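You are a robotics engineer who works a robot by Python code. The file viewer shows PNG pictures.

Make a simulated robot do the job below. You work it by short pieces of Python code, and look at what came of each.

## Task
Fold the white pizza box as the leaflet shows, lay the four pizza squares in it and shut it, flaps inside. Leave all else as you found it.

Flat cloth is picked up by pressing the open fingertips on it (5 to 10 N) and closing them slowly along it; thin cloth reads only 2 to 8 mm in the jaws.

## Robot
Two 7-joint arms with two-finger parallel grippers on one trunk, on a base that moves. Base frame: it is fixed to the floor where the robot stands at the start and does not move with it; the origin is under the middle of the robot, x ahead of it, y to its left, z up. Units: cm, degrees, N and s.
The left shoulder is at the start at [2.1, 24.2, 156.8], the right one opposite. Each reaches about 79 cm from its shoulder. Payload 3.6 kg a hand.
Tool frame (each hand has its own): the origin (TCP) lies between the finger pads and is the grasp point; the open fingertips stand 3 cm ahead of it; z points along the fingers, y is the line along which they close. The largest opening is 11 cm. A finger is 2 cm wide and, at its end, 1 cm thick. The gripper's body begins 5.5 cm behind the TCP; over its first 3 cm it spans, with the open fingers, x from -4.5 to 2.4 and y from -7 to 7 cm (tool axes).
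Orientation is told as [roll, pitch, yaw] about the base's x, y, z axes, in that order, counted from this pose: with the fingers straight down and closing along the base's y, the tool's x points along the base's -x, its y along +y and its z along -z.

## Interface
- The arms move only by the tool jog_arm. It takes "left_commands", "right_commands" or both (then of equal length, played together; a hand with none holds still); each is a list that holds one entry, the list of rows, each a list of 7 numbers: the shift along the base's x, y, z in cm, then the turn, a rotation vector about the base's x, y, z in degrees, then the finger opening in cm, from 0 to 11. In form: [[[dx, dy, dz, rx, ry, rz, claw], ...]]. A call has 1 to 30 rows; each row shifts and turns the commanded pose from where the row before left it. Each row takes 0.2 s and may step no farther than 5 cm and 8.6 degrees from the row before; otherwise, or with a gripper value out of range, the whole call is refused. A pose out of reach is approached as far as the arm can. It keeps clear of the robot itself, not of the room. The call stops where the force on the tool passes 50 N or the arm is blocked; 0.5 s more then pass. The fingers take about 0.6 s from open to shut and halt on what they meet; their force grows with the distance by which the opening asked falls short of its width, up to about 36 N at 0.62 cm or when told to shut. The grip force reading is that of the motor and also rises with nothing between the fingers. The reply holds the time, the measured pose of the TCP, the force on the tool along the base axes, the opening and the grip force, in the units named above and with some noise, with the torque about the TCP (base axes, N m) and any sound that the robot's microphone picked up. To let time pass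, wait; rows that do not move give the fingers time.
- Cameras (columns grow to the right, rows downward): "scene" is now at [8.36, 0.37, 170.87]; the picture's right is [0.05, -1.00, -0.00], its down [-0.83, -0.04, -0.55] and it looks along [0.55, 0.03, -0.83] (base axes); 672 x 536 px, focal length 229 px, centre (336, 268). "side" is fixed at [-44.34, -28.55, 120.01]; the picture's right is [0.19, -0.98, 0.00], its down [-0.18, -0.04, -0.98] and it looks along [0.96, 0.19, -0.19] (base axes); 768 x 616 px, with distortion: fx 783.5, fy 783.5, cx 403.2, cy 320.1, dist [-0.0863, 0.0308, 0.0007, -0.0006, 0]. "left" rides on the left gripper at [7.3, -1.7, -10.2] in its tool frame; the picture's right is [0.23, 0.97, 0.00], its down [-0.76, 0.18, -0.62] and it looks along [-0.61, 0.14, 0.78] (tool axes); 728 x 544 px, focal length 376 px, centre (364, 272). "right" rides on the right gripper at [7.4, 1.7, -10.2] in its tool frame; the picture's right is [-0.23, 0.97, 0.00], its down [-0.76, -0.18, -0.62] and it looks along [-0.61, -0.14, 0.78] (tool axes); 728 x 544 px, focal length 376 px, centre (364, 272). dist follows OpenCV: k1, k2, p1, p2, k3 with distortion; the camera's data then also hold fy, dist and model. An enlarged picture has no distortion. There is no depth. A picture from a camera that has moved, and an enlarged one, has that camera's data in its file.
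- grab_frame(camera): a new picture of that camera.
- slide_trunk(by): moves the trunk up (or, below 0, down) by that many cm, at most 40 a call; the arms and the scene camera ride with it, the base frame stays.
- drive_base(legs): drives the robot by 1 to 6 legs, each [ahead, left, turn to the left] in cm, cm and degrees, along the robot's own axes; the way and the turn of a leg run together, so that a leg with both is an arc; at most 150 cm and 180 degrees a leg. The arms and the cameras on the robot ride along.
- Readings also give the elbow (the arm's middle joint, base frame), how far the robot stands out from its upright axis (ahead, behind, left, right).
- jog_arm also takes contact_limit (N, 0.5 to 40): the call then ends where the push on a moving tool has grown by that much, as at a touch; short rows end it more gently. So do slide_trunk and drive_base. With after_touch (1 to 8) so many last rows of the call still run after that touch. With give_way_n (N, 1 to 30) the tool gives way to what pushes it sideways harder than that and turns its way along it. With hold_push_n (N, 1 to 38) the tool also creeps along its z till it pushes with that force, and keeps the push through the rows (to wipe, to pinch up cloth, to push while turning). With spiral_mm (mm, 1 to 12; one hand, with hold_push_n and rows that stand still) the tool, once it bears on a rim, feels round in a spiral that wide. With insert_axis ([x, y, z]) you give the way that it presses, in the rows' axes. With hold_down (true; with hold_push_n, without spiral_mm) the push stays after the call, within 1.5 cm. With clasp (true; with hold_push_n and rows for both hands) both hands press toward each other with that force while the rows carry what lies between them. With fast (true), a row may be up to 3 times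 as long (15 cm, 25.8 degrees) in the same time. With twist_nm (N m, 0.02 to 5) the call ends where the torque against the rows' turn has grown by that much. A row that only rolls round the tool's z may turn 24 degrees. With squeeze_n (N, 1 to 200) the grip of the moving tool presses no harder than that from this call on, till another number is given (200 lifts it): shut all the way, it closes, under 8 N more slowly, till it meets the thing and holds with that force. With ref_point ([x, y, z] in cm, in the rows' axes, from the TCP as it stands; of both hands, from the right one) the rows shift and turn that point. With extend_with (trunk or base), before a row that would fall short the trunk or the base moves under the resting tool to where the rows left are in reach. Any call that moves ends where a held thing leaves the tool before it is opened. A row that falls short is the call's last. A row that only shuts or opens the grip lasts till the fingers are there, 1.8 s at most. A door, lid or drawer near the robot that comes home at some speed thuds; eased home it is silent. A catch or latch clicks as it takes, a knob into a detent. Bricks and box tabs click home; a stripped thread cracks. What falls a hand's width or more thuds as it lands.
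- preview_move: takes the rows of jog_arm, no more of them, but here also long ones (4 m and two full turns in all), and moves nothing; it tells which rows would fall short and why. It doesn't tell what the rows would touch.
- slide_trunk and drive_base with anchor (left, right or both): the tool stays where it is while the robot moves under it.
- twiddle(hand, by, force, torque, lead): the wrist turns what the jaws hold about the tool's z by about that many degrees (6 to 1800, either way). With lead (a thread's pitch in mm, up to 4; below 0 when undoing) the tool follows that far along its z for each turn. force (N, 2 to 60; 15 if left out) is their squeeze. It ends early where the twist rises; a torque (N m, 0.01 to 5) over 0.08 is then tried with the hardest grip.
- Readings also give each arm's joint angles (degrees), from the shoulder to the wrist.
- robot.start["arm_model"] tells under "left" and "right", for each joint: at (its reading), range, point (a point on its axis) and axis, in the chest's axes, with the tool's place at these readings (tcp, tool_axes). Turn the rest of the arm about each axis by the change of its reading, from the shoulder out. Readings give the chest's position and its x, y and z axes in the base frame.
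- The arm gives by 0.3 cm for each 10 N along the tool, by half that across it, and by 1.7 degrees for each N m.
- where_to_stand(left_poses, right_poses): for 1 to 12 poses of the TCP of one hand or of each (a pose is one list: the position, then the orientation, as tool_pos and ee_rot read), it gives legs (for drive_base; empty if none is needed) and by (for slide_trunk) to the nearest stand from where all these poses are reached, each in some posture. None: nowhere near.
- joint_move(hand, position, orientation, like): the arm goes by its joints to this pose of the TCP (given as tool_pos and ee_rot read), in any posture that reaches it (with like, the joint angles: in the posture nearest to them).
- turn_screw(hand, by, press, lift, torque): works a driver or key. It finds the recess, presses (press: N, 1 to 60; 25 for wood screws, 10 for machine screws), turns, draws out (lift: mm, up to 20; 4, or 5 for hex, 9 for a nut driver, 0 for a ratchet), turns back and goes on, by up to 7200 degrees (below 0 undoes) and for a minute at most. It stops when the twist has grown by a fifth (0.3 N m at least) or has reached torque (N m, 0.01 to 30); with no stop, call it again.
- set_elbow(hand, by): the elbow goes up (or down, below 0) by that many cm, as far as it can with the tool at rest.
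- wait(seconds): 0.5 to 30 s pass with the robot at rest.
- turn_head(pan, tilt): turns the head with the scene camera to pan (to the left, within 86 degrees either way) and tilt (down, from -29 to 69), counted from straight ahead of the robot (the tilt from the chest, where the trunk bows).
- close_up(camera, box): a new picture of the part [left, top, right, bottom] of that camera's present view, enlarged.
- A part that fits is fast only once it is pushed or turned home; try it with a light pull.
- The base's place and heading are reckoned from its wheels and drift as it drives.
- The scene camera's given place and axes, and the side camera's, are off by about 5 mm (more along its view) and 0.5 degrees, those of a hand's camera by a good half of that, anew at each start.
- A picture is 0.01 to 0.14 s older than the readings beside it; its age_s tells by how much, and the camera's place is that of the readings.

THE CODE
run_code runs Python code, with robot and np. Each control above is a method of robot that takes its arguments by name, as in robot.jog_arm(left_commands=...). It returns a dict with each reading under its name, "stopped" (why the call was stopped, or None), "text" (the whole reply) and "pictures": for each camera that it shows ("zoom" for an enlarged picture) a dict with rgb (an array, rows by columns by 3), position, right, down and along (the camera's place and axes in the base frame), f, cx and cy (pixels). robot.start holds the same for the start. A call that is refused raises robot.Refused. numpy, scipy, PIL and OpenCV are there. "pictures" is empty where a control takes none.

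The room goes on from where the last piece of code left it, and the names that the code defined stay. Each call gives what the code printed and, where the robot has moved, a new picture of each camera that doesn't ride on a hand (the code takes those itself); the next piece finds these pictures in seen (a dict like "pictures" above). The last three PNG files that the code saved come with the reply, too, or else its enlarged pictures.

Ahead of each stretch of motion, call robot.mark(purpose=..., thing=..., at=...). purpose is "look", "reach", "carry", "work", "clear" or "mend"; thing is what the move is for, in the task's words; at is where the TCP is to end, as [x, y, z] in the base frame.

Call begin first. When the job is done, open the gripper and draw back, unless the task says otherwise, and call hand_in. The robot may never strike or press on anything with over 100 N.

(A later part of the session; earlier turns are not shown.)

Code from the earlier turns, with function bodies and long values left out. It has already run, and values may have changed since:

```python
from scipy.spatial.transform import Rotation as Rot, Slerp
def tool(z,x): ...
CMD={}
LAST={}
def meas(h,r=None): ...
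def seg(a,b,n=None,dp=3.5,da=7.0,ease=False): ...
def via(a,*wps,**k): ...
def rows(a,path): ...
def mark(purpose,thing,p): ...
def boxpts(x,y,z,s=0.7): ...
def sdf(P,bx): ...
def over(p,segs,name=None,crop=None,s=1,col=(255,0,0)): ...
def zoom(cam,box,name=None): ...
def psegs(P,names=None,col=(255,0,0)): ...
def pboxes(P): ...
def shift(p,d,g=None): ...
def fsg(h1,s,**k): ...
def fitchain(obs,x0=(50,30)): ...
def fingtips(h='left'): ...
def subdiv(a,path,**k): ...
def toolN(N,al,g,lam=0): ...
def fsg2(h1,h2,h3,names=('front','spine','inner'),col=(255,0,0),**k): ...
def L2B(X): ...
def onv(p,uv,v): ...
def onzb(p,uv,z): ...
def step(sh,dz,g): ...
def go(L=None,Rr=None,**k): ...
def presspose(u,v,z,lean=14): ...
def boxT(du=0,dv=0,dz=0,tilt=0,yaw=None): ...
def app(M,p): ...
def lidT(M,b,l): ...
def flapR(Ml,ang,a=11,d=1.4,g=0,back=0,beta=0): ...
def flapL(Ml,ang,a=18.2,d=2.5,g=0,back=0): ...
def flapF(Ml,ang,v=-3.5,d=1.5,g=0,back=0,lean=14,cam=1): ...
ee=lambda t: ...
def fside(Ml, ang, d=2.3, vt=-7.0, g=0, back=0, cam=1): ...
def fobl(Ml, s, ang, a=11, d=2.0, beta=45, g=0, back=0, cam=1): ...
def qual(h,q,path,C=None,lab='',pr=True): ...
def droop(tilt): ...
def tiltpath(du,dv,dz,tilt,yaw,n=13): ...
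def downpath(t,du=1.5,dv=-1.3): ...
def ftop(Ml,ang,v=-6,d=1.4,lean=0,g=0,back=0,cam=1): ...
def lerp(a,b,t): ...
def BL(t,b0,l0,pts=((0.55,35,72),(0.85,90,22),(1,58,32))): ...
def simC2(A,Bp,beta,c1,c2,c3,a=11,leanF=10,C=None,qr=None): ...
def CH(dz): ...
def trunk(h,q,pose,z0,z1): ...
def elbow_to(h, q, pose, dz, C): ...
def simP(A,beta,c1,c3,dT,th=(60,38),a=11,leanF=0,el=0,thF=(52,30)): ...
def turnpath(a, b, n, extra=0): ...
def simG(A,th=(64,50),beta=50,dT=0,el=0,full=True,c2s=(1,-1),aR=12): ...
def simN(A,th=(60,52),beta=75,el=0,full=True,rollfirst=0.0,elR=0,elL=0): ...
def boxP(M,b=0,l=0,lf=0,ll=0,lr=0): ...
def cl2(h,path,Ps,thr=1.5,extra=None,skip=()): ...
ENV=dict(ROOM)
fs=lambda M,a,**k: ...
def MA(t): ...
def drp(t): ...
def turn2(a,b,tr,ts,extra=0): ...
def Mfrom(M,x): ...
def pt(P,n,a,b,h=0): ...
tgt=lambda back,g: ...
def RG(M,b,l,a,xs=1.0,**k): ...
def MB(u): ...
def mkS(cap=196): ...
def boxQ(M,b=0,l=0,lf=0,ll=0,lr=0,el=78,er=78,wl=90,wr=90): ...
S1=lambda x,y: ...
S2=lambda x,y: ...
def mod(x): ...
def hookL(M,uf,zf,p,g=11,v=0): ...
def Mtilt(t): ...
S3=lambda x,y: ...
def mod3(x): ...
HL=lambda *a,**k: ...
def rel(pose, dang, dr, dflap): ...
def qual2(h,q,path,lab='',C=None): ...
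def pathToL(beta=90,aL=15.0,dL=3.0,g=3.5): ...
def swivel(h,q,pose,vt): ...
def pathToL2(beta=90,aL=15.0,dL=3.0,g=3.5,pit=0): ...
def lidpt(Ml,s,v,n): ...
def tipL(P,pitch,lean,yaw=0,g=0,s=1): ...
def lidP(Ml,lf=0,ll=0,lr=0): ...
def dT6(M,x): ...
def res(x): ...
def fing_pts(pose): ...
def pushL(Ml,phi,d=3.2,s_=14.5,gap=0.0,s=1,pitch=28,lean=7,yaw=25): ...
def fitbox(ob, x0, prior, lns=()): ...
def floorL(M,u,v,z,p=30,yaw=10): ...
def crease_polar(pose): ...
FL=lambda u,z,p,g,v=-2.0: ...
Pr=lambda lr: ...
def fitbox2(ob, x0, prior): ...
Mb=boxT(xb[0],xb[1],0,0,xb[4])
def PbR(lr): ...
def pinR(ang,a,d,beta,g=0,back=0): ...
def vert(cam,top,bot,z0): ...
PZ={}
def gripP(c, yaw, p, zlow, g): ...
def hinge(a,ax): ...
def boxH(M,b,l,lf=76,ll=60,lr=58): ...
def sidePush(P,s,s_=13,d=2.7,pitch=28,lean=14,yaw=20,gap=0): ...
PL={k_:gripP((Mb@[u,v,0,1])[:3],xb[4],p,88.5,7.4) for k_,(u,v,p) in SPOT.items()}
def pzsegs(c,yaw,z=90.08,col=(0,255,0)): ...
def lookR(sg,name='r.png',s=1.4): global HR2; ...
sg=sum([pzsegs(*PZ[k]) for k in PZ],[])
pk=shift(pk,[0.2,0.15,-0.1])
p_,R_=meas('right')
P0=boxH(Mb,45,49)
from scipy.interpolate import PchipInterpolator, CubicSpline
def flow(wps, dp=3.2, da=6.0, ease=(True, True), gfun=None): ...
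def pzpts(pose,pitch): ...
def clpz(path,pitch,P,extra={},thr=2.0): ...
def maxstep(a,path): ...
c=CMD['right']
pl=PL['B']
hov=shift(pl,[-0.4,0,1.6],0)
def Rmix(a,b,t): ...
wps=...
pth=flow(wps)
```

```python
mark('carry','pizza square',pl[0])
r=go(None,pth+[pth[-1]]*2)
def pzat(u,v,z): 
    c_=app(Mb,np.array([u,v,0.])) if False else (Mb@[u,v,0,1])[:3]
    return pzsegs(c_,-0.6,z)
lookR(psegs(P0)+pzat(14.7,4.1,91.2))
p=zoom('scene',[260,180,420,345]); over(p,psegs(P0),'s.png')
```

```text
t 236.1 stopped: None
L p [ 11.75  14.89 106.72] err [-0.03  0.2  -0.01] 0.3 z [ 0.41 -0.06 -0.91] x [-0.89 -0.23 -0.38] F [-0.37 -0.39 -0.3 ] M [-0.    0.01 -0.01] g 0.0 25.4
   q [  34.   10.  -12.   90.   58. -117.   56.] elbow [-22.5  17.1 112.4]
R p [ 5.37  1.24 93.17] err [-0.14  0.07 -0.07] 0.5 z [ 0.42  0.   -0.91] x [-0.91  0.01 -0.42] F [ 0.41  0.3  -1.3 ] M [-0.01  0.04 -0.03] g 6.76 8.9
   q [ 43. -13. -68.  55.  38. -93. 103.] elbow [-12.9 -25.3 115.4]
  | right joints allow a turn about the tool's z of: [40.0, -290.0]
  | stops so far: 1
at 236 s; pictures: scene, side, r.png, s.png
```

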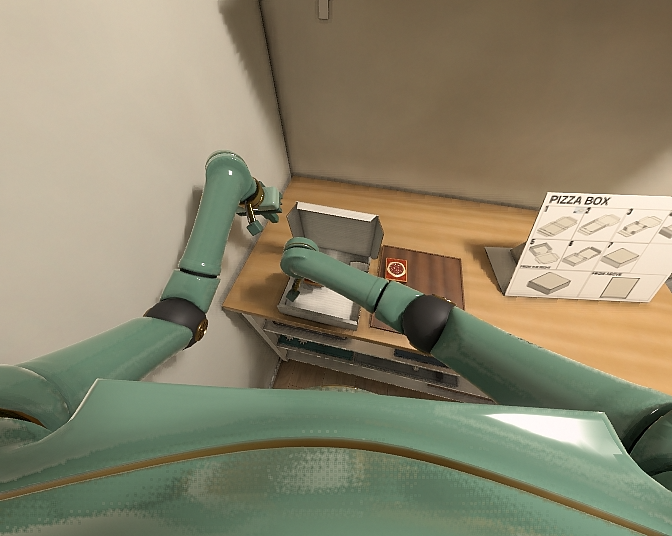

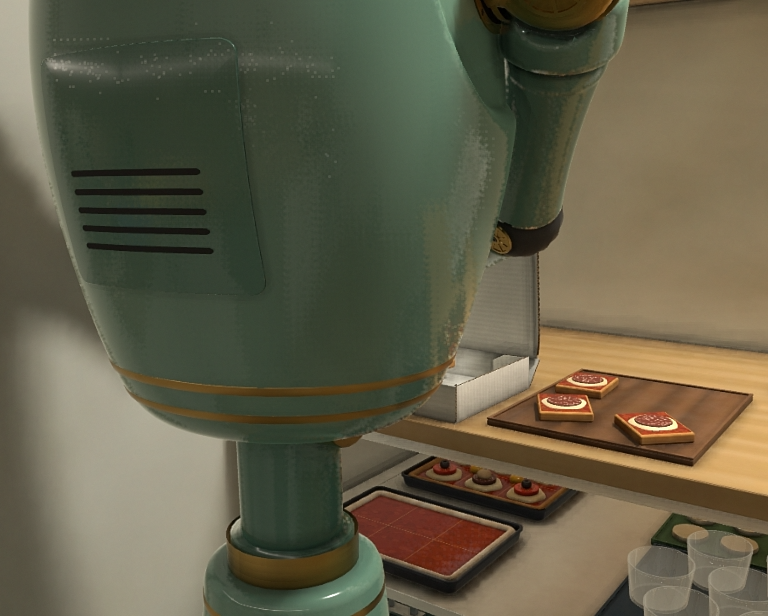

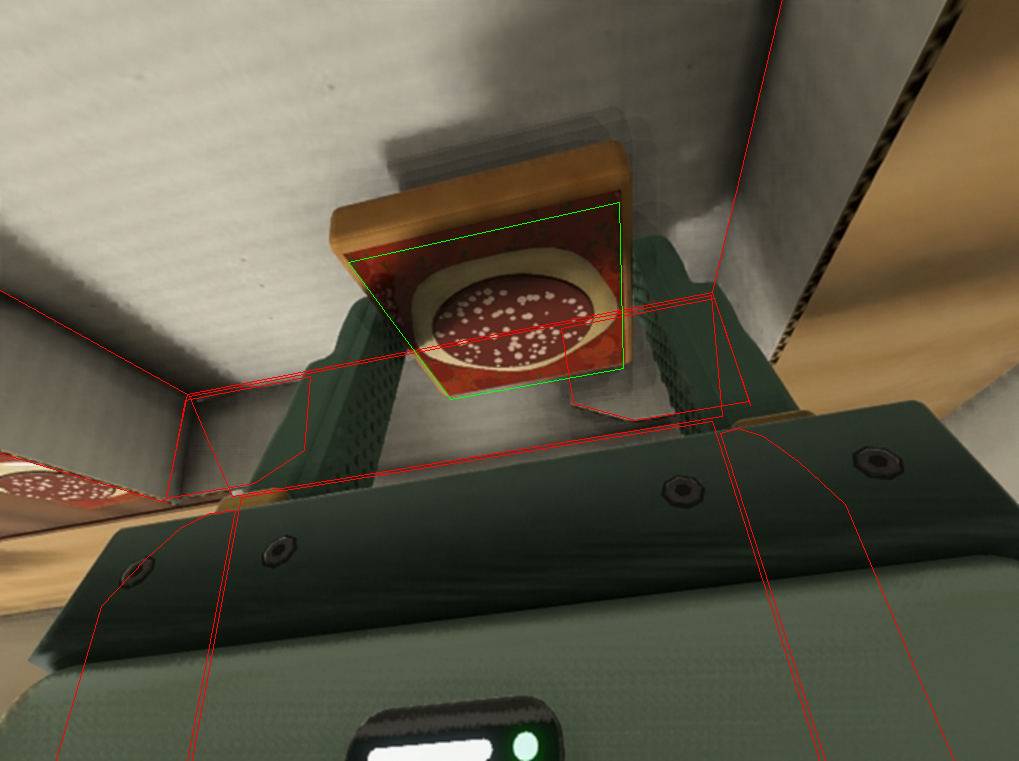

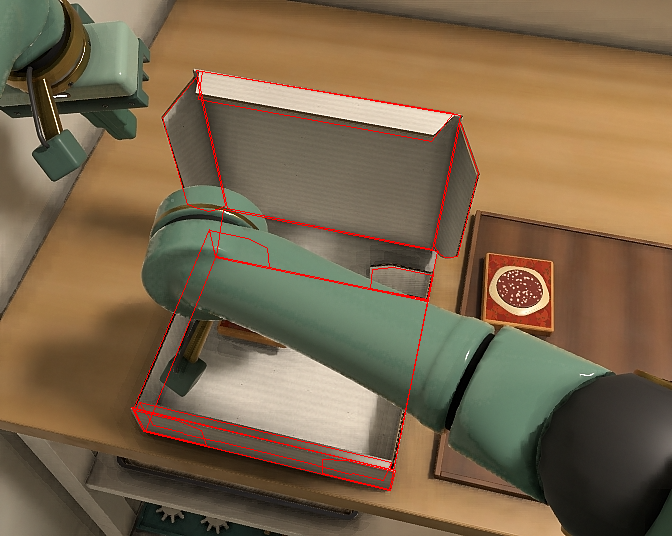

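```python
c=CMD['right']; tg=shift(pl,[0.15,0,-0.3],0)
mark('carry','pizza square',pl[0])
r=go(None,via(c,(tg[0]+[0,0,0.7],tg[1],0,2),(tg[0],None,0,3)),contact_limit=3)
CMD['right'][2]=0
lookR(psegs(P0)+pzat(14.7,4.1,89.6))
```

```text
t 238.0 stopped: stopped in row 5 (right hand): the force on the tool changed by as much as was asked; the commanded pose now lies on the row's line, as far along as the tool got
L p [ 11.75  14.9  106.71] err [-0.03  0.21 -0.02] 0.3 z [ 0.41 -0.06 -0.91] x [-0.89 -0.23 -0.38] F [-1.21 -0.01  0.6 ] M [0.02 0.03 0.03] g 0.0 25.1
   q [  34.   10.  -12.   90.   58. -117.   56.] elbow [-22.5  17.1 112.4]
R p [ 5.95  1.17 91.55] err [-0.11  0.01  0.21] 0.4 z [ 0.42 -0.   -0.91] x [-0.91  0.01 -0.42] F [-0.42  0.91 -1.  ] M [-0.01 -0.   -0.01] g 6.76 9.4
   q [ 44. -14. -69.  49.  36. -87. 101.] elbow [-13.6 -24.4 115.5]
  | right joints allow a turn about the tool's z of: [20.0, -290.0]
  | stops so far: 1
  | stopped in row 5 (right hand): the force on the tool changed by as much as was asked; the commanded pose now lies on the row's line, as far along as the tool got
at 238 s; pictures: scene, side, r.png
```

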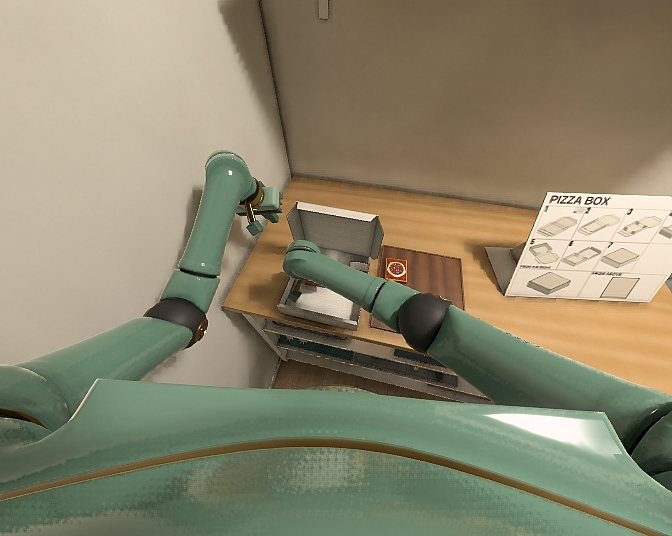

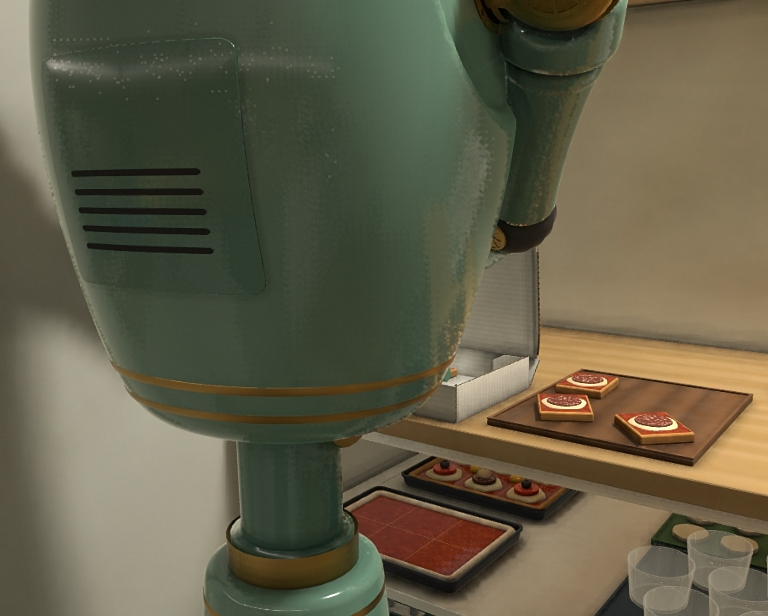

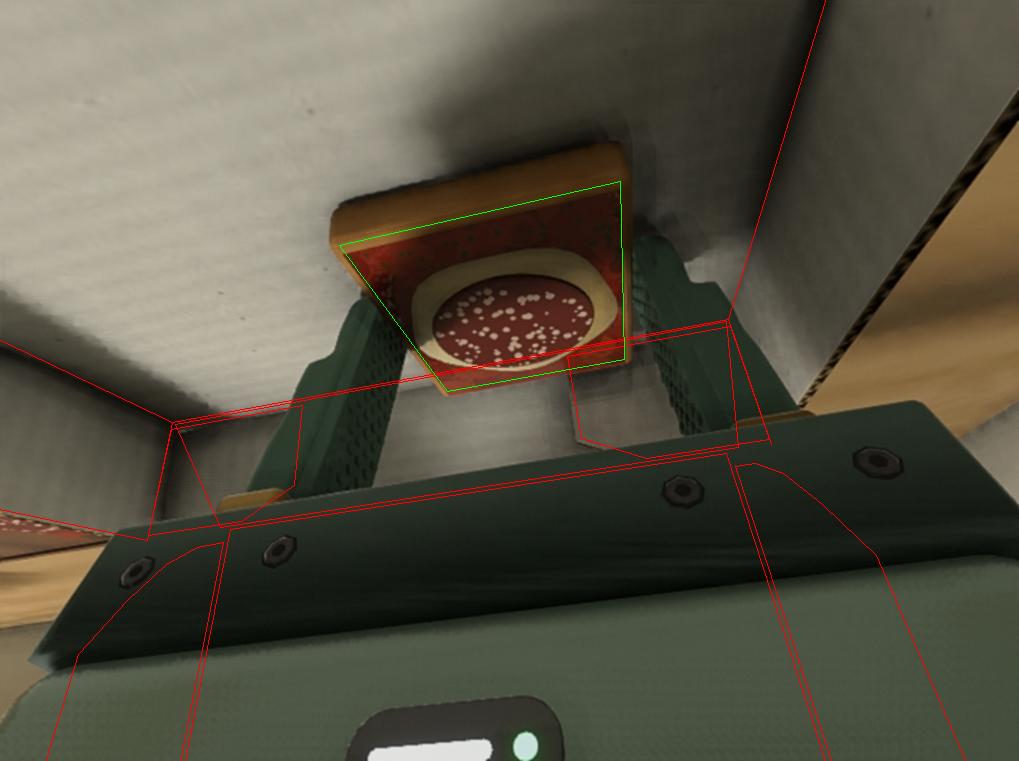

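```python
c=CMD['right']; c=[c[0],c[1],6.8]
pkA=gripP(PZ['A'][0]+np.array([0.15,-0.05,0]),PZ['A'][1],18,89.08,7.7)
hvA=shift(pkA,-4.0*pkA[1][:,2]+[0,-0.3,0])
o=shift(c,[0,0,0],7.7)
wps=[o,shift(o,[-0.8,0,3.0]),[np.array([3.2,-1.5,97.5]),c[1],7.7],[np.array([2.8,-12,98.6]),Rmix(c[1],pkA[1],0.5),7.7],[np.array([6.0,-21.5,98.2]),pkA[1],7.7],[np.array([10.3,-23.3,97.3]),pkA[1],7.7],hvA]
pth=[o]+flow(wps); maxstep(c,pth)
E2={k:v for k,v in ENV.items() if k!='pizzas'}
cl2('right',pth,[P0]*len(pth),2.5,E2)
cl2('right',seg(hvA,pkA,n=4),[P0]*4,2.5,E2)
qual2('right',LAST['right_joint angles'],pth+seg(hvA,pkA,n=4),'A'); print([np.round(p[0],1) for p in pth])
```

```text
rows 14 max step 3.48 1.62
right near {('f+', 'base'): (0.16, 0), ('f+', 'wallL'): (1.64, 0), ('f+', 'table'): (0.51, 0), ('f-', 'base'): (0.15, 0), ('f-', 'table'): (0.5, 0), ('cam', 'spine'): (2.35, 0), ('f+', 'wallR'): (2.43, 9), ('f+', 'flapR'): (1.87, 13), ('body', 'flapR'): (1.25, 13)}
right near {('f+', 'flapR'): (1.56, 3), ('body', 'flapR'): (0.94, 3), ('wrist', 'flapR'): (1.91, 3), ('f+', 'board'): (0.08, 3), ('f-', 'board'): (0.08, 3), ('f+', 'table'): (1.18, 3), ('f-', 'table'): (1.18, 3)}
A r 18 min [  30  -15  -69   49   36 -122   76] max [ 44  25 -48 105  60 -87 109] end [ 36  21 -50  80  52 -92  76] bend 73 98 reach 57.0 elb [-12 -44 113] vmax -25 zmin 110
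        elbow-body min 27.6
[array([ 5.9,  1.2, 91.6]), array([ 5.7,  1.2, 92.7]), array([ 5.1,  1.2, 94.7]), array([ 3.5, -0.7, 97.1]), array([ 3.1, -3.3, 97.9]), array([ 2.9, -6.4, 98.3]), array([ 2.8, -9.9, 98.6]), array([  2.9, -13.1,  98.6]), array([  3.5, -16.5,  98.5]), array([  4.7, -19.6,  98.4]), array([  6.3, -21.8,  98.2]), array([  9.3, -23.2,  97.6]), array([ 11.3, -23.3,  96.8]), array([ 12.2, -23.1,  96. ])]
at 238 s; pictures: none, as the robot has not moved
```

```python
mark('clear','pizza square',pth[3][0])
r=go(None,[o])
mark('reach','pizza square',pkA[0])
r=go(None,pth[1:])
sg=sum([pzsegs(*PZ[k]) for k in 'ACD'],[])
rim=[((-5,-18.0,89.0),(24,-18.0,89.0),(0,255,255))]
lookR(psegs(P0)+sg+rim)
p=zoom('scene',[260,180,420,345]); over(p,psegs(P0)+pzat(14.7,4.1,89.6),'s.png')
```

```text
t 238.6 stopped: None
L p [ 11.74  14.9  106.72] err [-0.04  0.21 -0.01] 0.3 z [ 0.41 -0.06 -0.91] x [-0.89 -0.23 -0.38] F [-0.72 -0.11  0.1 ] M [-0.   -0.02  0.02] g 0.0 25.4
   q [  34.   10.  -12.   90.   58. -117.   56.] elbow [-22.5  17.1 112.4]
R p [ 5.88  1.19 91.52] err [-0.06  0.02 -0.03] 0.0 z [ 0.42 -0.   -0.91] x [-0.91  0.01 -0.42] F [ 0.51 -0.87  0.  ] M [ 0.03 -0.02 -0.01] g 7.66 0.1
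   q [ 44. -14. -69.  49.  36. -87. 101.] elbow [-13.6 -24.4 115.5]
  | right joints allow a turn about the tool's z of: [20.0, -290.0]
  | stops so far: 1
t 241.6 stopped: None
L p [ 11.77  14.9  106.71] err [-0.01  0.21 -0.02] 0.3 z [ 0.41 -0.06 -0.91] x [-0.89 -0.23 -0.38] F [-0.64 -0.52  0.3 ] M [ 0.03 -0.02 -0.04] g 0.0 25.3
   q [  34.   10.  -12.   90.   58. -117.   56.] elbow [-22.5  17.1 112.4]
R p [ 12.34 -23.19  96.01] err [ 0.13 -0.06 -0.04] 0.5 z [ 0.3   0.02 -0.95] x [-0.95 -0.07 -0.3 ] F [-0.47 -0.66  0.1 ] M [-0.03  0.04 -0.01] g 7.66 0.0
   q [  35.   23.  -48.   89.   57. -102.   81.] elbow [-12.4 -45.7 113.3]
  | right joints allow a turn about the tool's z of: [120.0, -270.0]
  | stops so far: 1
at 242 s; pictures: scene, side, r.png, s.png
```

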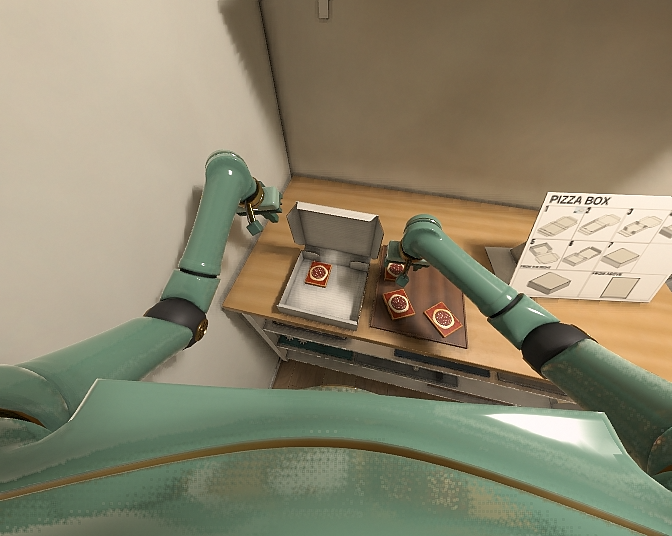

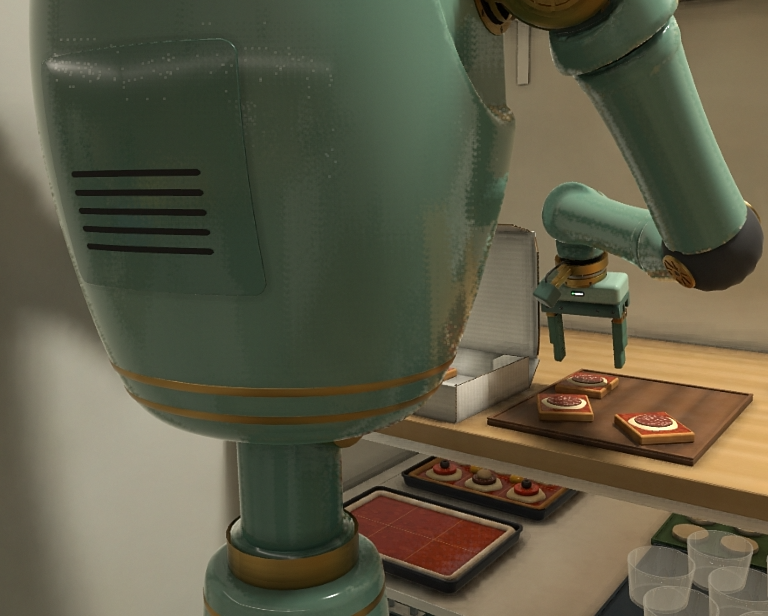

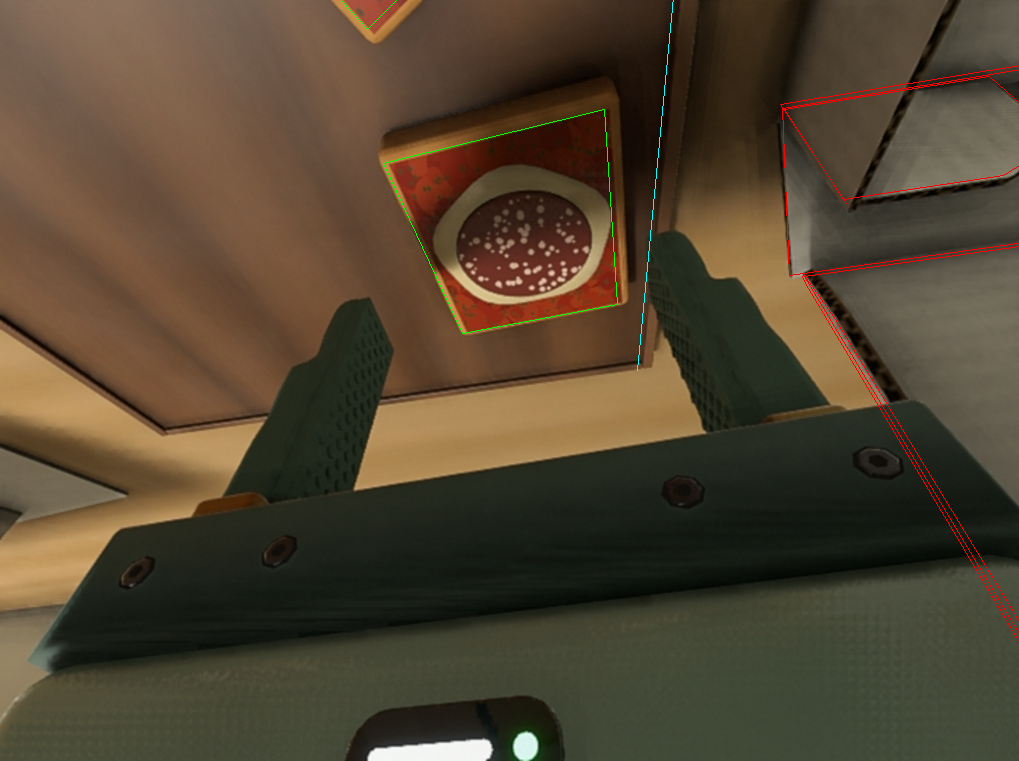

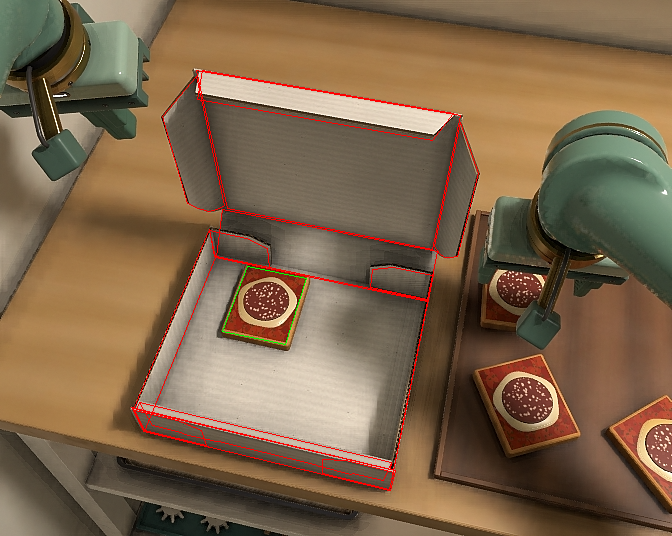

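```python
c=CMD['right']; pkA=shift(pkA,[0,0.1,0.03])
mark('reach','pizza square',pkA[0])
r=go(None,seg(c,pkA,n=4,ease=True),contact_limit=4)
p_,R_=meas('right'); print('tip low z',(p_+3*R_[:,2])[2]-abs(R_[2,0]))
if not r['stopped']:
    r=go(None,[shift(CMD['right'],[0,0,0],0)],squeeze_n=10)
lookR(psegs(P0)+sg+rim)
```

```text
t 243.5 stopped: None
L p [ 11.74  14.88 106.73] err [-0.04  0.19 -0.  ] 0.3 z [ 0.41 -0.06 -0.91] x [-0.89 -0.23 -0.38] F [0.18 0.08 0.  ] M [ 0.02 -0.01 -0.02] g 0.0 25.6
   q [  34.   10.  -12.   90.   58. -117.   56.] elbow [-22.5  17.1 112.4]
R p [ 13.38 -22.58  92.23] err [-0.06  0.07 -0.04] 0.5 z [ 0.31  0.02 -0.95] x [-0.95 -0.07 -0.31] F [-0.08 -1.03  1.6 ] M [-0.02  0.04 -0.01] g 7.65 0.0
   q [ 36.  20. -50.  79.  52. -93.  75.] elbow [-12.1 -43.8 113.2]
  | right joints allow a turn about the tool's z of: [130.0, -270.0]
  | stops so far: 1
tip low z 89.06795567147287
t 244.5 stopped: None
L p [ 11.75  14.89 106.72] err [-0.03  0.2  -0.01] 0.3 z [ 0.41 -0.06 -0.91] x [-0.89 -0.23 -0.38] F [-0.34  0.73  0.4 ] M [-0.02 -0.02  0.01] g 0.0 25.3
   q [  34.   10.  -12.   90.   58. -117.   56.] elbow [-22.5  17.1 112.4]
R p [ 13.33 -22.58  92.2 ] err [-0.11  0.07 -0.07] 0.4 z [ 0.3   0.02 -0.95] x [-0.95 -0.07 -0.3 ] F [-0.04  0.31  0.4 ] M [-0.03 -0.   -0.04] g 6.76 9.9
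   q [ 36.  20. -50.  80.  52. -93.  75.] elbow [-12.6 -43.9 113. ]
  | right joints allow a turn about the tool's z of: [130.0, -270.0]
  | stops so far: 1
at 245 s; pictures: scene, side, r.png
```

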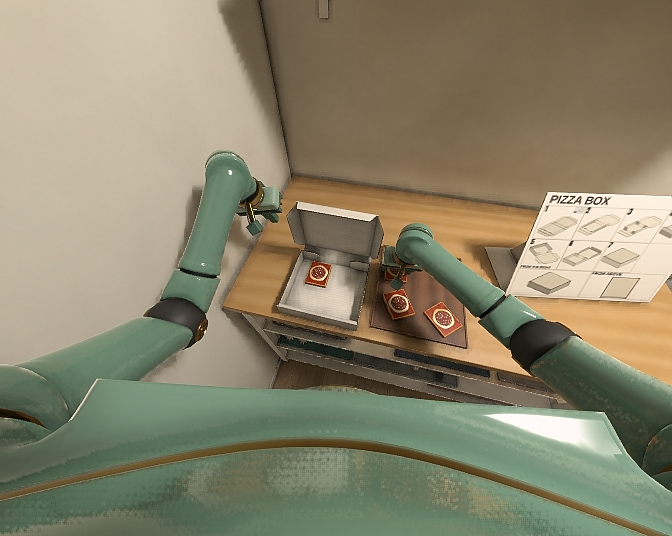

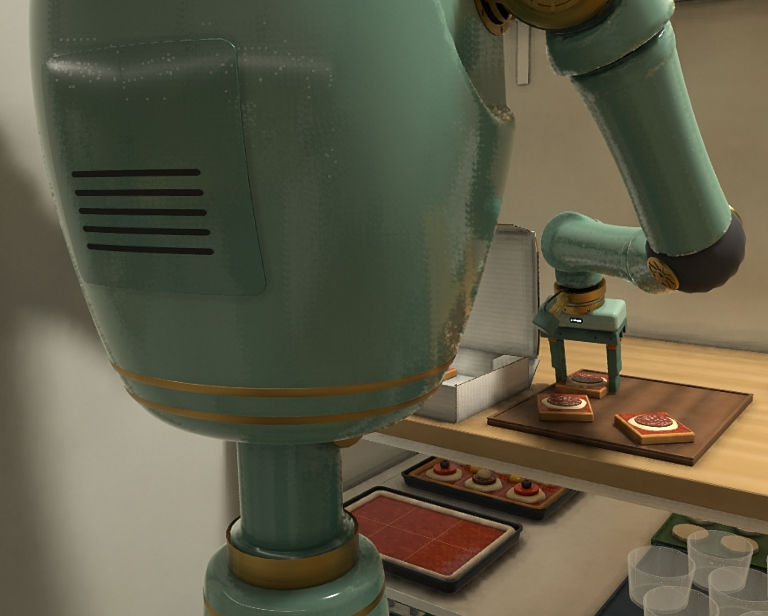

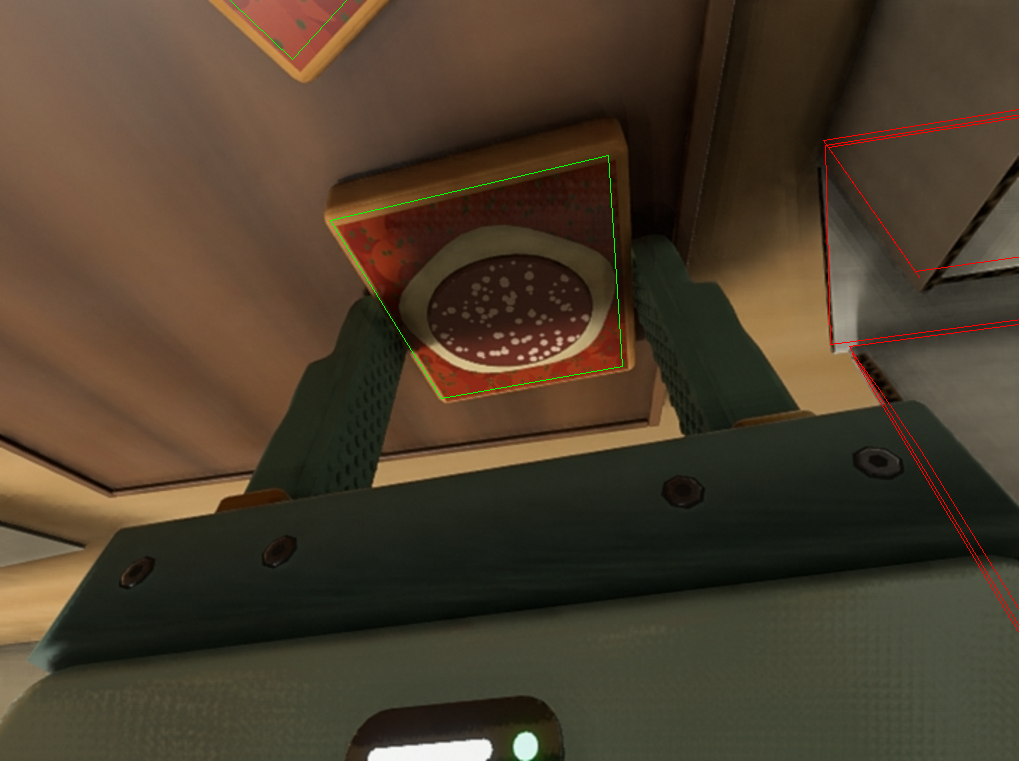

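```python
c=CMD['right']; pl=shift(PL['A'],[0.05,0,0.1],0)
hov=shift(pl,[-0.2,0,1.0],0)
wps=[c,shift(c,[-0.9,-0.2,2.8]),[np.array([7.5,-22.5,97.6]),Rmix(c[1],pl[1],0.3),0],[np.array([3.9,-17.5,98.8]),Rmix(c[1],pl[1],0.7),0],[np.array([3.6,-10.5,98.5]),pl[1],0],[np.array([4.7,-7.9,96.3]),pl[1],0],hov]
pth=flow(wps,dp=3.0); maxstep(c,pth)
def pzbox(u,v):
    cc=(Mb@[u,v,0,1])[:3]; return cc
print(ENV['pizzas'])
cl2('right',[[p,R,6.8] for p,R,g in pth],[P0]*len(pth),2.5,E2); clpz([shift(q,[0,0,-0.2]) for q in pth],18,P0,E2)
qual2('right',LAST['right_joint angles'],pth,'A'); print([np.round(p[0],1) for p in pth])
```

```text
rows 12 max step 3.19 0.87
(array([  7.5, -31. ,  89.6]), array([[1., 0., 0.],
       [0., 1., 0.],
       [0., 0., 1.]]), array([12.5, 12. ,  1.6]))
right near {('f+', 'flapR'): (2.0, 0), ('f+', 'table'): (1.7, 11), ('f+', 'board'): (1.22, 0), ('f-', 'table'): (1.7, 11), ('f-', 'board'): (1.22, 0), ('body', 'flapR'): (0.93, 0), ('wrist', 'flapR'): (1.92, 0), ('f-', 'wallR'): (1.3, 11), ('f+', 'base'): (1.35, 11), ('f-', 'base'): (1.35, 11)}
pizza near {'table': (1.3, 11), 'board': (0.82, 0), 'wallR': (2.0, 8), 'earBR': (0.85, 11), 'base': (0.95, 11), 'back': (1.38, 11)}
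A r 12 min [  29    2  -60   75   46 -124   77] max [ 37  24 -48 105  60 -95 107] end [  37    2  -60   75   46 -103   99] bend 79 99 reach 51.3 elb [-13 -34 112] vmax -34 zmin 110
        elbow-body min 32.0
[array([ 13.3, -22.8,  93.4]), array([ 12.5, -22.8,  95.1]), array([ 10. , -22.7,  96.7]), array([  7.3, -22.5,  97.7]), array([  5.2, -20.6,  98.4]), array([  3.9, -17.7,  98.8]), array([  3.7, -14.9,  98.8]), array([  3.6, -11.8,  98.6]), array([ 3.9, -9.2, 97.9]), array([ 4.9, -7.9, 95.7]), array([ 5.6, -7.8, 93.8]), array([ 6. , -7.8, 92.8])]
at 245 s; pictures: none, as the robot has not moved
```

```python
mark('carry','pizza square',pl[0])
r=go(None,pth)
if not r['stopped'] and abs(r['right_grip_width']-6.76)<0.2:
    c=CMD['right']; tg=shift(pl,[0.05,0,-0.3],0)
    r=go(None,via(c,(tg[0]+[0,0,0.7],tg[1],0,1),(tg[0],None,0,3)),contact_limit=3); CMD['right'][2]=0
lookR(psegs(P0)+pzat(14.7,4.1,89.6)+pzat(14.7,-4.9,89.6))
```

```text
t 247.3 stopped: None
L p [ 11.75  14.91 106.72] err [-0.03  0.22 -0.01] 0.3 z [ 0.41 -0.06 -0.91] x [-0.89 -0.23 -0.38] F [-0.2  -0.53  0.2 ] M [-0.01 -0.    0.02] g 0.0 25.0
   q [  34.   10.  -12.   90.   58. -117.   56.] elbow [-22.5  17.1 112.4]
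R p [ 6.03 -7.92 92.66] err [ 0.03 -0.08 -0.1 ] 0.4 z [ 0.31 -0.01 -0.95] x [-0.95  0.01 -0.31] F [-0.39  0.37 -0.8 ] M [-0.01  0.03 -0.01] g 6.75 9.7
   q [  37.    2.  -60.   74.   46. -103.   99.] elbow [-12.9 -33.6 111.9]
  | right joints allow a turn about the tool's z of: [90.0, -290.0]
  | stops so far: 1
t 248.8 stopped: stopped in row 4 (right hand): the force on the tool changed by as much as was asked; the commanded pose now lies on the row's line, as far along as the tool got
L p [ 11.74  14.9  106.71] err [-0.04  0.21 -0.02] 0.3 z [ 0.41 -0.06 -0.91] x [-0.89 -0.23 -0.38] F [ 0.34 -0.73  0.8 ] M [0.01 0.02 0.  ] g 0.0 25.7
   q [  34.   10.  -12.   90.   58. -117.   56.] elbow [-22.5  17.1 112.4]
R p [ 6.23 -7.8  91.7 ] err [-0.02  0.04  0.24] 0.3 z [ 0.31 -0.01 -0.95] x [-0.95  0.01 -0.31] F [ 0.64  0.29 -0.9 ] M [0.   0.01 0.02] g 6.75 9.7
   q [  37.    1.  -60.   72.   45. -100.   98.] elbow [-13.  -33.4 112. ]
  | right joints allow a turn about the tool's z of: [90.0, -290.0]
  | stops so far: 1
  | stopped in row 4 (right hand): the force on the tool changed by as much as was asked; the commanded pose now lies on the row's line, as far along as the tool got
at 249 s; pictures: scene, side, r.png
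```

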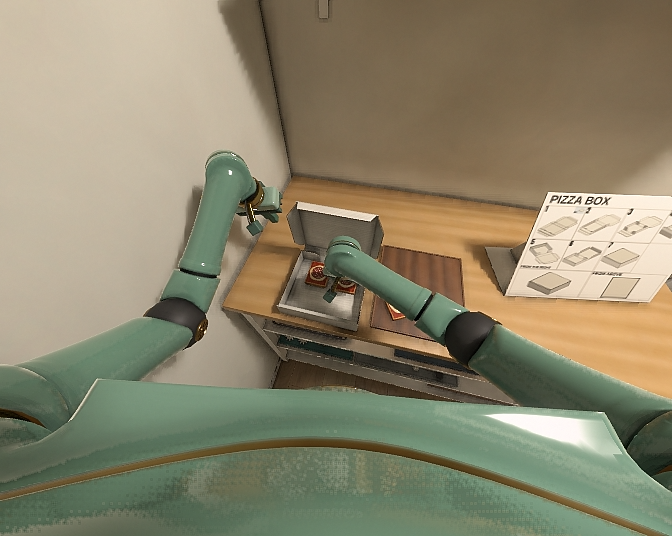

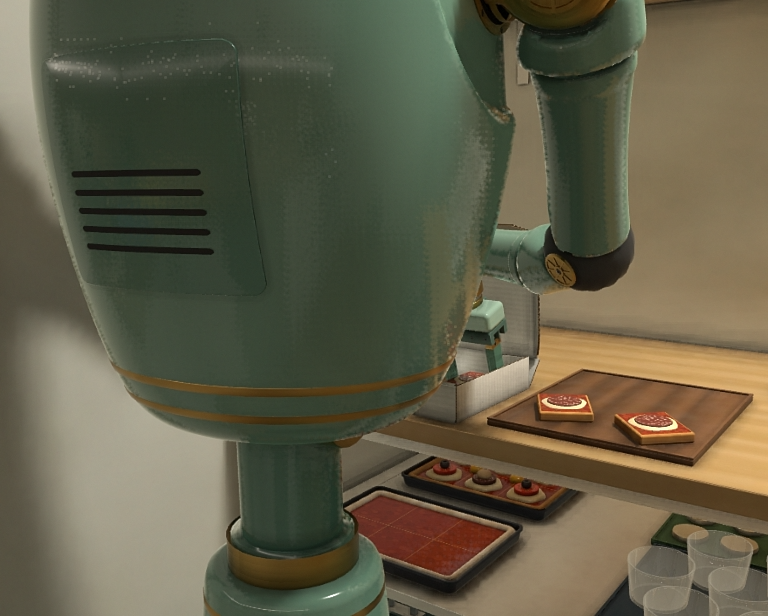

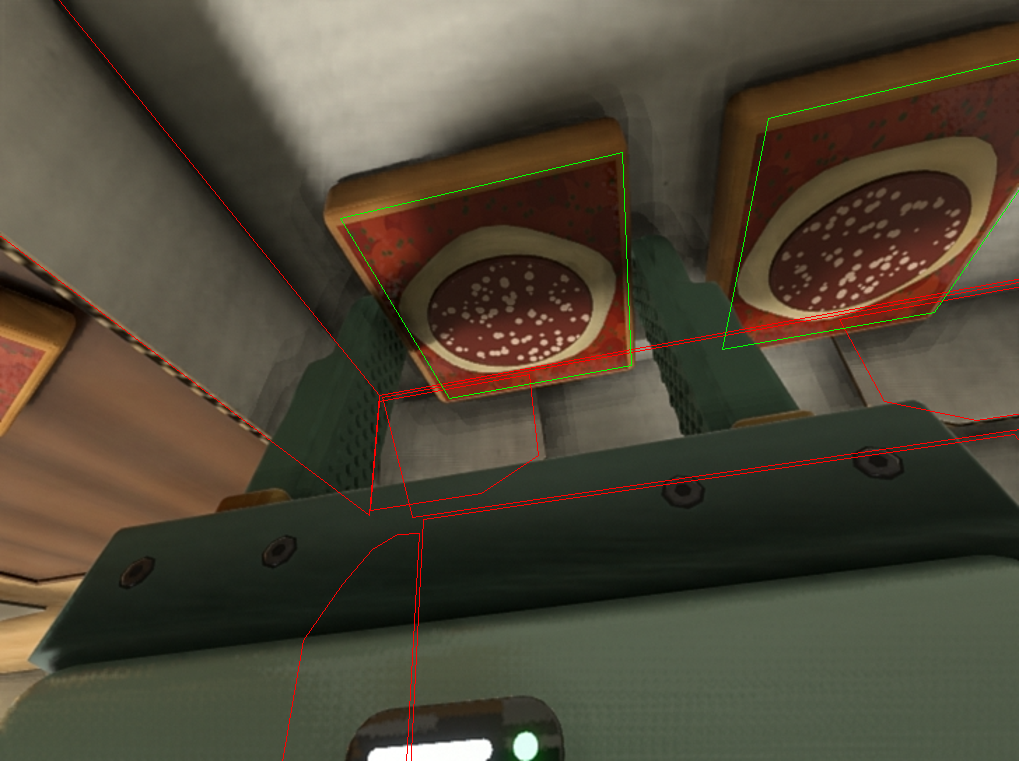

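```python
c=CMD['right']; c=[c[0],c[1],6.8]
pkD=gripP(PZ['D'][0],PZ['D'][1],22,88.88,8.1)
hv=shift(pkD,-3.5*pkD[1][:,2])
o=shift(c,[0,0,0],7.6)
wps=[o,shift(o,[-0.7,0,3.0]),[np.array([3.6,-10.0,97.8]),Rmix(c[1],pkD[1],0.08),7.7],[np.array([1.5,-19,98.8]),Rmix(c[1],pkD[1],0.4),8.1],[np.array([-1.0,-32,98.0]),Rmix(c[1],pkD[1],0.9),8.1],hv]
pth=flow(wps); maxstep(o,pth)
cl2('right',pth,[P0]*len(pth),2.5,E2)
q_=qual2('right',LAST['right_joint angles'],pth+seg(hv,pkD,n=4),'D'); print([np.round(p[0],1) for p in pth])
```

```text
rows 14 max step 3.29 5.47
right near {('f+', 'base'): (1.38, 0), ('f+', 'table'): (1.73, 0), ('f-', 'base'): (1.41, 0), ('f-', 'wallR'): (0.94, 0), ('f-', 'table'): (1.76, 0)}
D r 18 min [  11    1  -60   74   46 -120   34] max [ 37  66 -47 125  59 -61 103] end [ 12  60 -49 113  56 -61  34] bend 51 97 reach 51.4 elb [-22 -63 120] vmax -33 zmin 111
        elbow-body min 31.9
[array([ 6. , -7.8, 92.8]), array([ 5.5, -7.8, 94.8]), array([ 4.1, -9.2, 97.3]), array([  3.1, -11.5,  98.2]), array([  2.4, -14.4,  98.6]), array([  1.8, -17.7,  98.8]), array([  1.1, -20.7,  98.8]), array([  0.4, -23.7,  98.7]), array([ -0.3, -26.7,  98.5]), array([ -0.8, -29.6,  98.3]), array([ -1. , -32.5,  97.9]), array([ -1.1, -35.3,  96.9]), array([ -1.2, -37.3,  95.8]), array([ -1.2, -38.2,  95.3])]
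at 249 s; pictures: none, as the robot has not moved
```

```python
mark('clear','pizza square',pth[2][0])
r=go(None,[o])
mark('reach','pizza square',pkD[0])
r=go(None,pth)
sg=sum([pzsegs(*PZ[k]) for k in 'CD'],[])
lookR(sg)
p=zoom('scene',[260,180,420,345]); over(p,psegs(P0)+pzat(14.7,4.1,89.6)+pzat(14.7,-4.9,89.6)+sg,'s.png')
```

```text
t 249.4 stopped: None
L p [ 11.74  14.9  106.72] err [-0.04  0.21 -0.01] 0.3 z [ 0.41 -0.06 -0.91] x [-0.89 -0.23 -0.38] F [-0.09 -0.04  1.1 ] M [-0.    0.01  0.  ] g 0.0 25.8
   q [  34.   10.  -12.   90.   58. -117.   56.] elbow [-22.5  17.1 112.4]
R p [ 6.21 -7.93 91.59] err [-0.02 -0.13 -0.11] 0.0 z [ 0.31 -0.01 -0.95] x [-0.95  0.01 -0.31] F [-0.04  0.31 -0.8 ] M [-0.03 -0.03  0.  ] g 7.52 0.0
   q [  37.    1.  -60.   72.   45. -100.   98.] elbow [-13.  -33.3 112. ]
  | right joints allow a turn about the tool's z of: [90.0, -290.0]
  | stops so far: 1
t 252.7 stopped: None
L p [ 11.73  14.87 106.73] err [-0.05  0.18 -0.  ] 0.3 z [ 0.41 -0.06 -0.91] x [-0.89 -0.23 -0.38] F [ 0.29  0.57 -0.5 ] M [-0.03  0.02 -0.01] g 0.0 25.2
   q [  34.   10.  -12.   90.   58. -117.   56.] elbow [-22.5  17.1 112.4]
R p [ -1.15 -38.2   95.47] err [0.02 0.01 0.19] 0.2 z [ 0.28  0.25 -0.93] x [-0.7  -0.61 -0.37] F [ 0.08 -0.18  0.6 ] M [-0.03  0.02 -0.01] g 8.07 0.1
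   q [ 10.  66. -46. 121.  58. -63.  38.] elbow [-22.4 -64.8 122.4]
  | right joints allow a turn about the tool's z of: [180.0, -220.0]
  | stops so far: 1
at 253 s; pictures: scene, side, r.png, s.png
```

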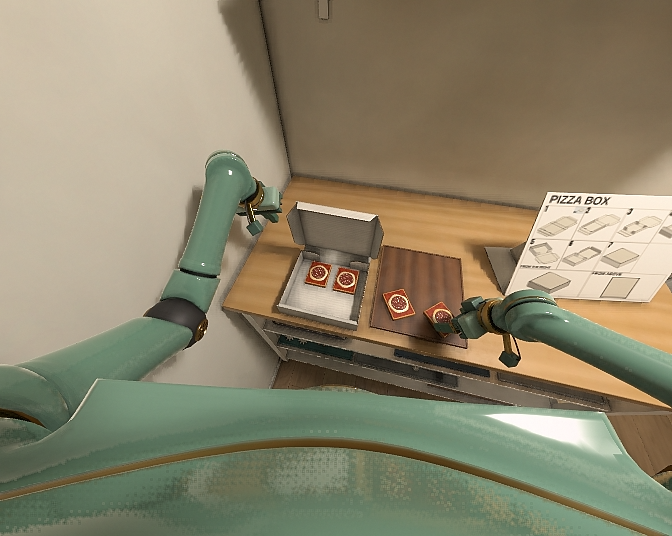

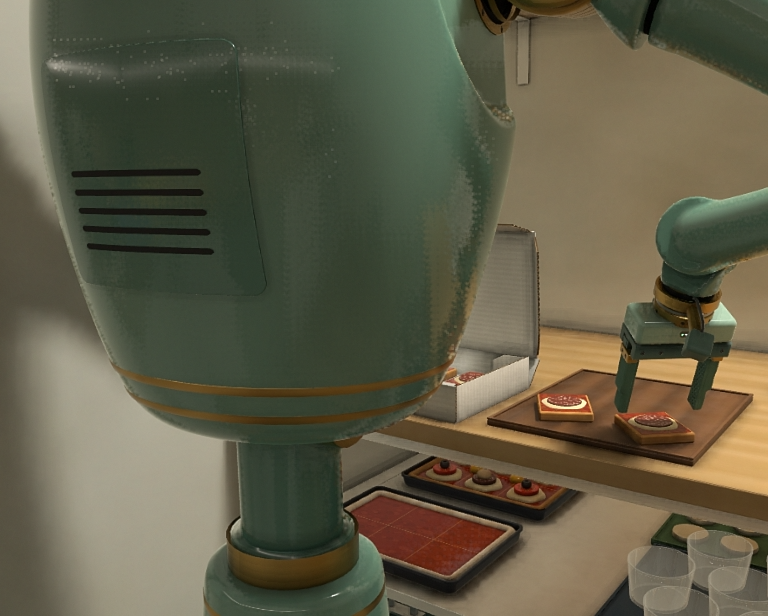

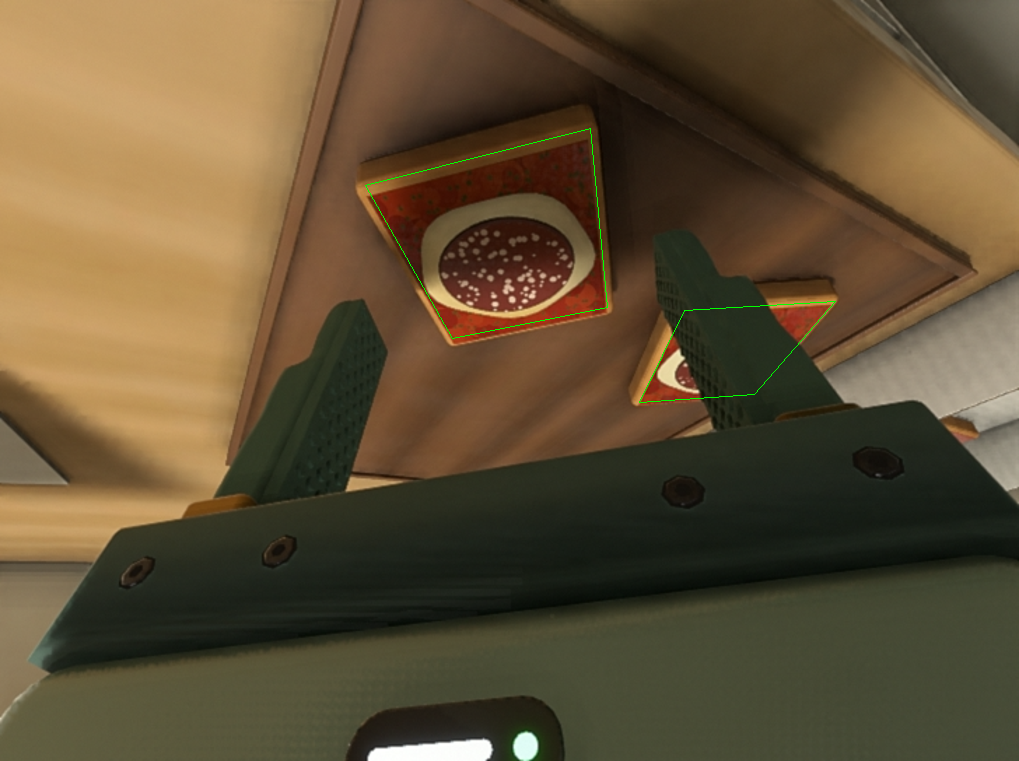

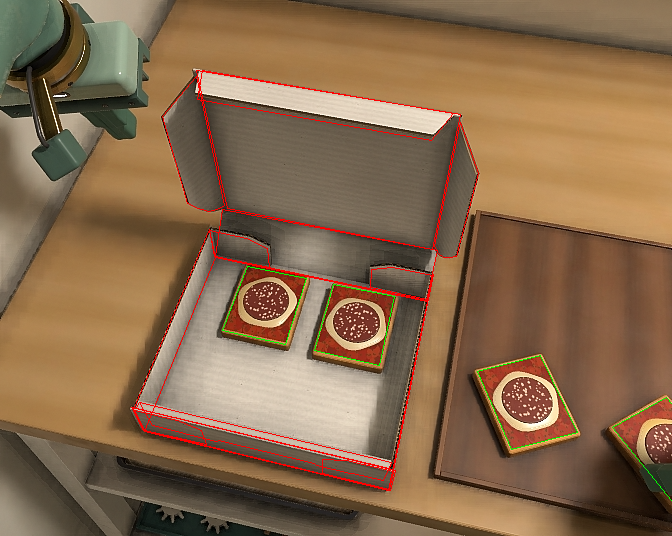

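```python
c=CMD['right']; pkD=shift(pkD,[0.05,0.05,-0.03])
mark('reach','pizza square',pkD[0])
r=go(None,seg(c,pkD,n=4,ease=True),contact_limit=4)
p_,R_=meas('right'); print('tip low z',(p_+3*R_[:,2])[2]-abs(R_[2,0]))
if not r['stopped']:
    r=go(None,[shift(CMD['right'],[0,0,0],0)],squeeze_n=10)
lookR(sg)
p=zoom('scene',[290,250,380,335]); 
def pzo(u,v,z=89.6,a=4.25,b=3.4,col=(0,255,0)):
    q=[(Mb@[u+i*a,v+j*b,0,1])[:3]*[1,1,0]+[0,0,z] for i,j in ((1,1),(1,-1),(-1,-1),(-1,1))]; return [(q[i],q[(i+1)%4],col) for i in range(4)]
over(p,pzo(14.7,4.1,89.5)+pzo(14.7,-4.9,89.5),'s.png',s=1.6)
```

```text
t 254.4 stopped: None
L p [ 11.74  14.88 106.72] err [-0.04  0.19 -0.01] 0.3 z [ 0.41 -0.06 -0.91] x [-0.89 -0.23 -0.38] F [0.41 0.08 0.2 ] M [-0.02 -0.01  0.01] g 0.0 25.5
   q [  34.   10.  -12.   90.   58. -117.   56.] elbow [-22.5  17.1 112.4]
R p [ -0.21 -37.26  92.11] err [-0.06  0.02  0.1 ] 0.3 z [ 0.28  0.25 -0.93] x [-0.7  -0.61 -0.37] F [-0.36  0.06 -0.1 ] M [0.   0.   0.01] g 8.07 0.0
   q [ 11.  60. -48. 113.  56. -61.  34.] elbow [-22.4 -62.9 119.6]
  | right joints allow a turn about the tool's z of: [180.0, -220.0]
  | stops so far: 1
tip low z 88.95350345572743
t 255.8 stopped: None
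L p [ 11.74  14.88 106.73] err [-0.04  0.19 -0.  ] 0.3 z [ 0.41 -0.06 -0.91] x [-0.89 -0.23 -0.38] F [-0.4   0.15 -0.2 ] M [-0.01 -0.    0.03] g 0.0 25.0
   q [  34.   10.  -12.   90.   58. -117.   56.] elbow [-22.5  17.1 112.4]
R p [ -0.22 -37.21  92.1 ] err [-0.07  0.07  0.09] 0.3 z [ 0.28  0.25 -0.93] x [-0.7  -0.61 -0.37] F [-0.13  0.05 -0.2 ] M [ 0.03 -0.01 -0.01] g 6.8 7.7
   q [ 11.  60. -48. 113.  56. -61.  34.] elbow [-22.4 -62.9 119.6]
  | right joints allow a turn about the tool's z of: [180.0, -220.0]
  | stops so far: 1
at 256 s; pictures: scene, side, r.png, s.png
```

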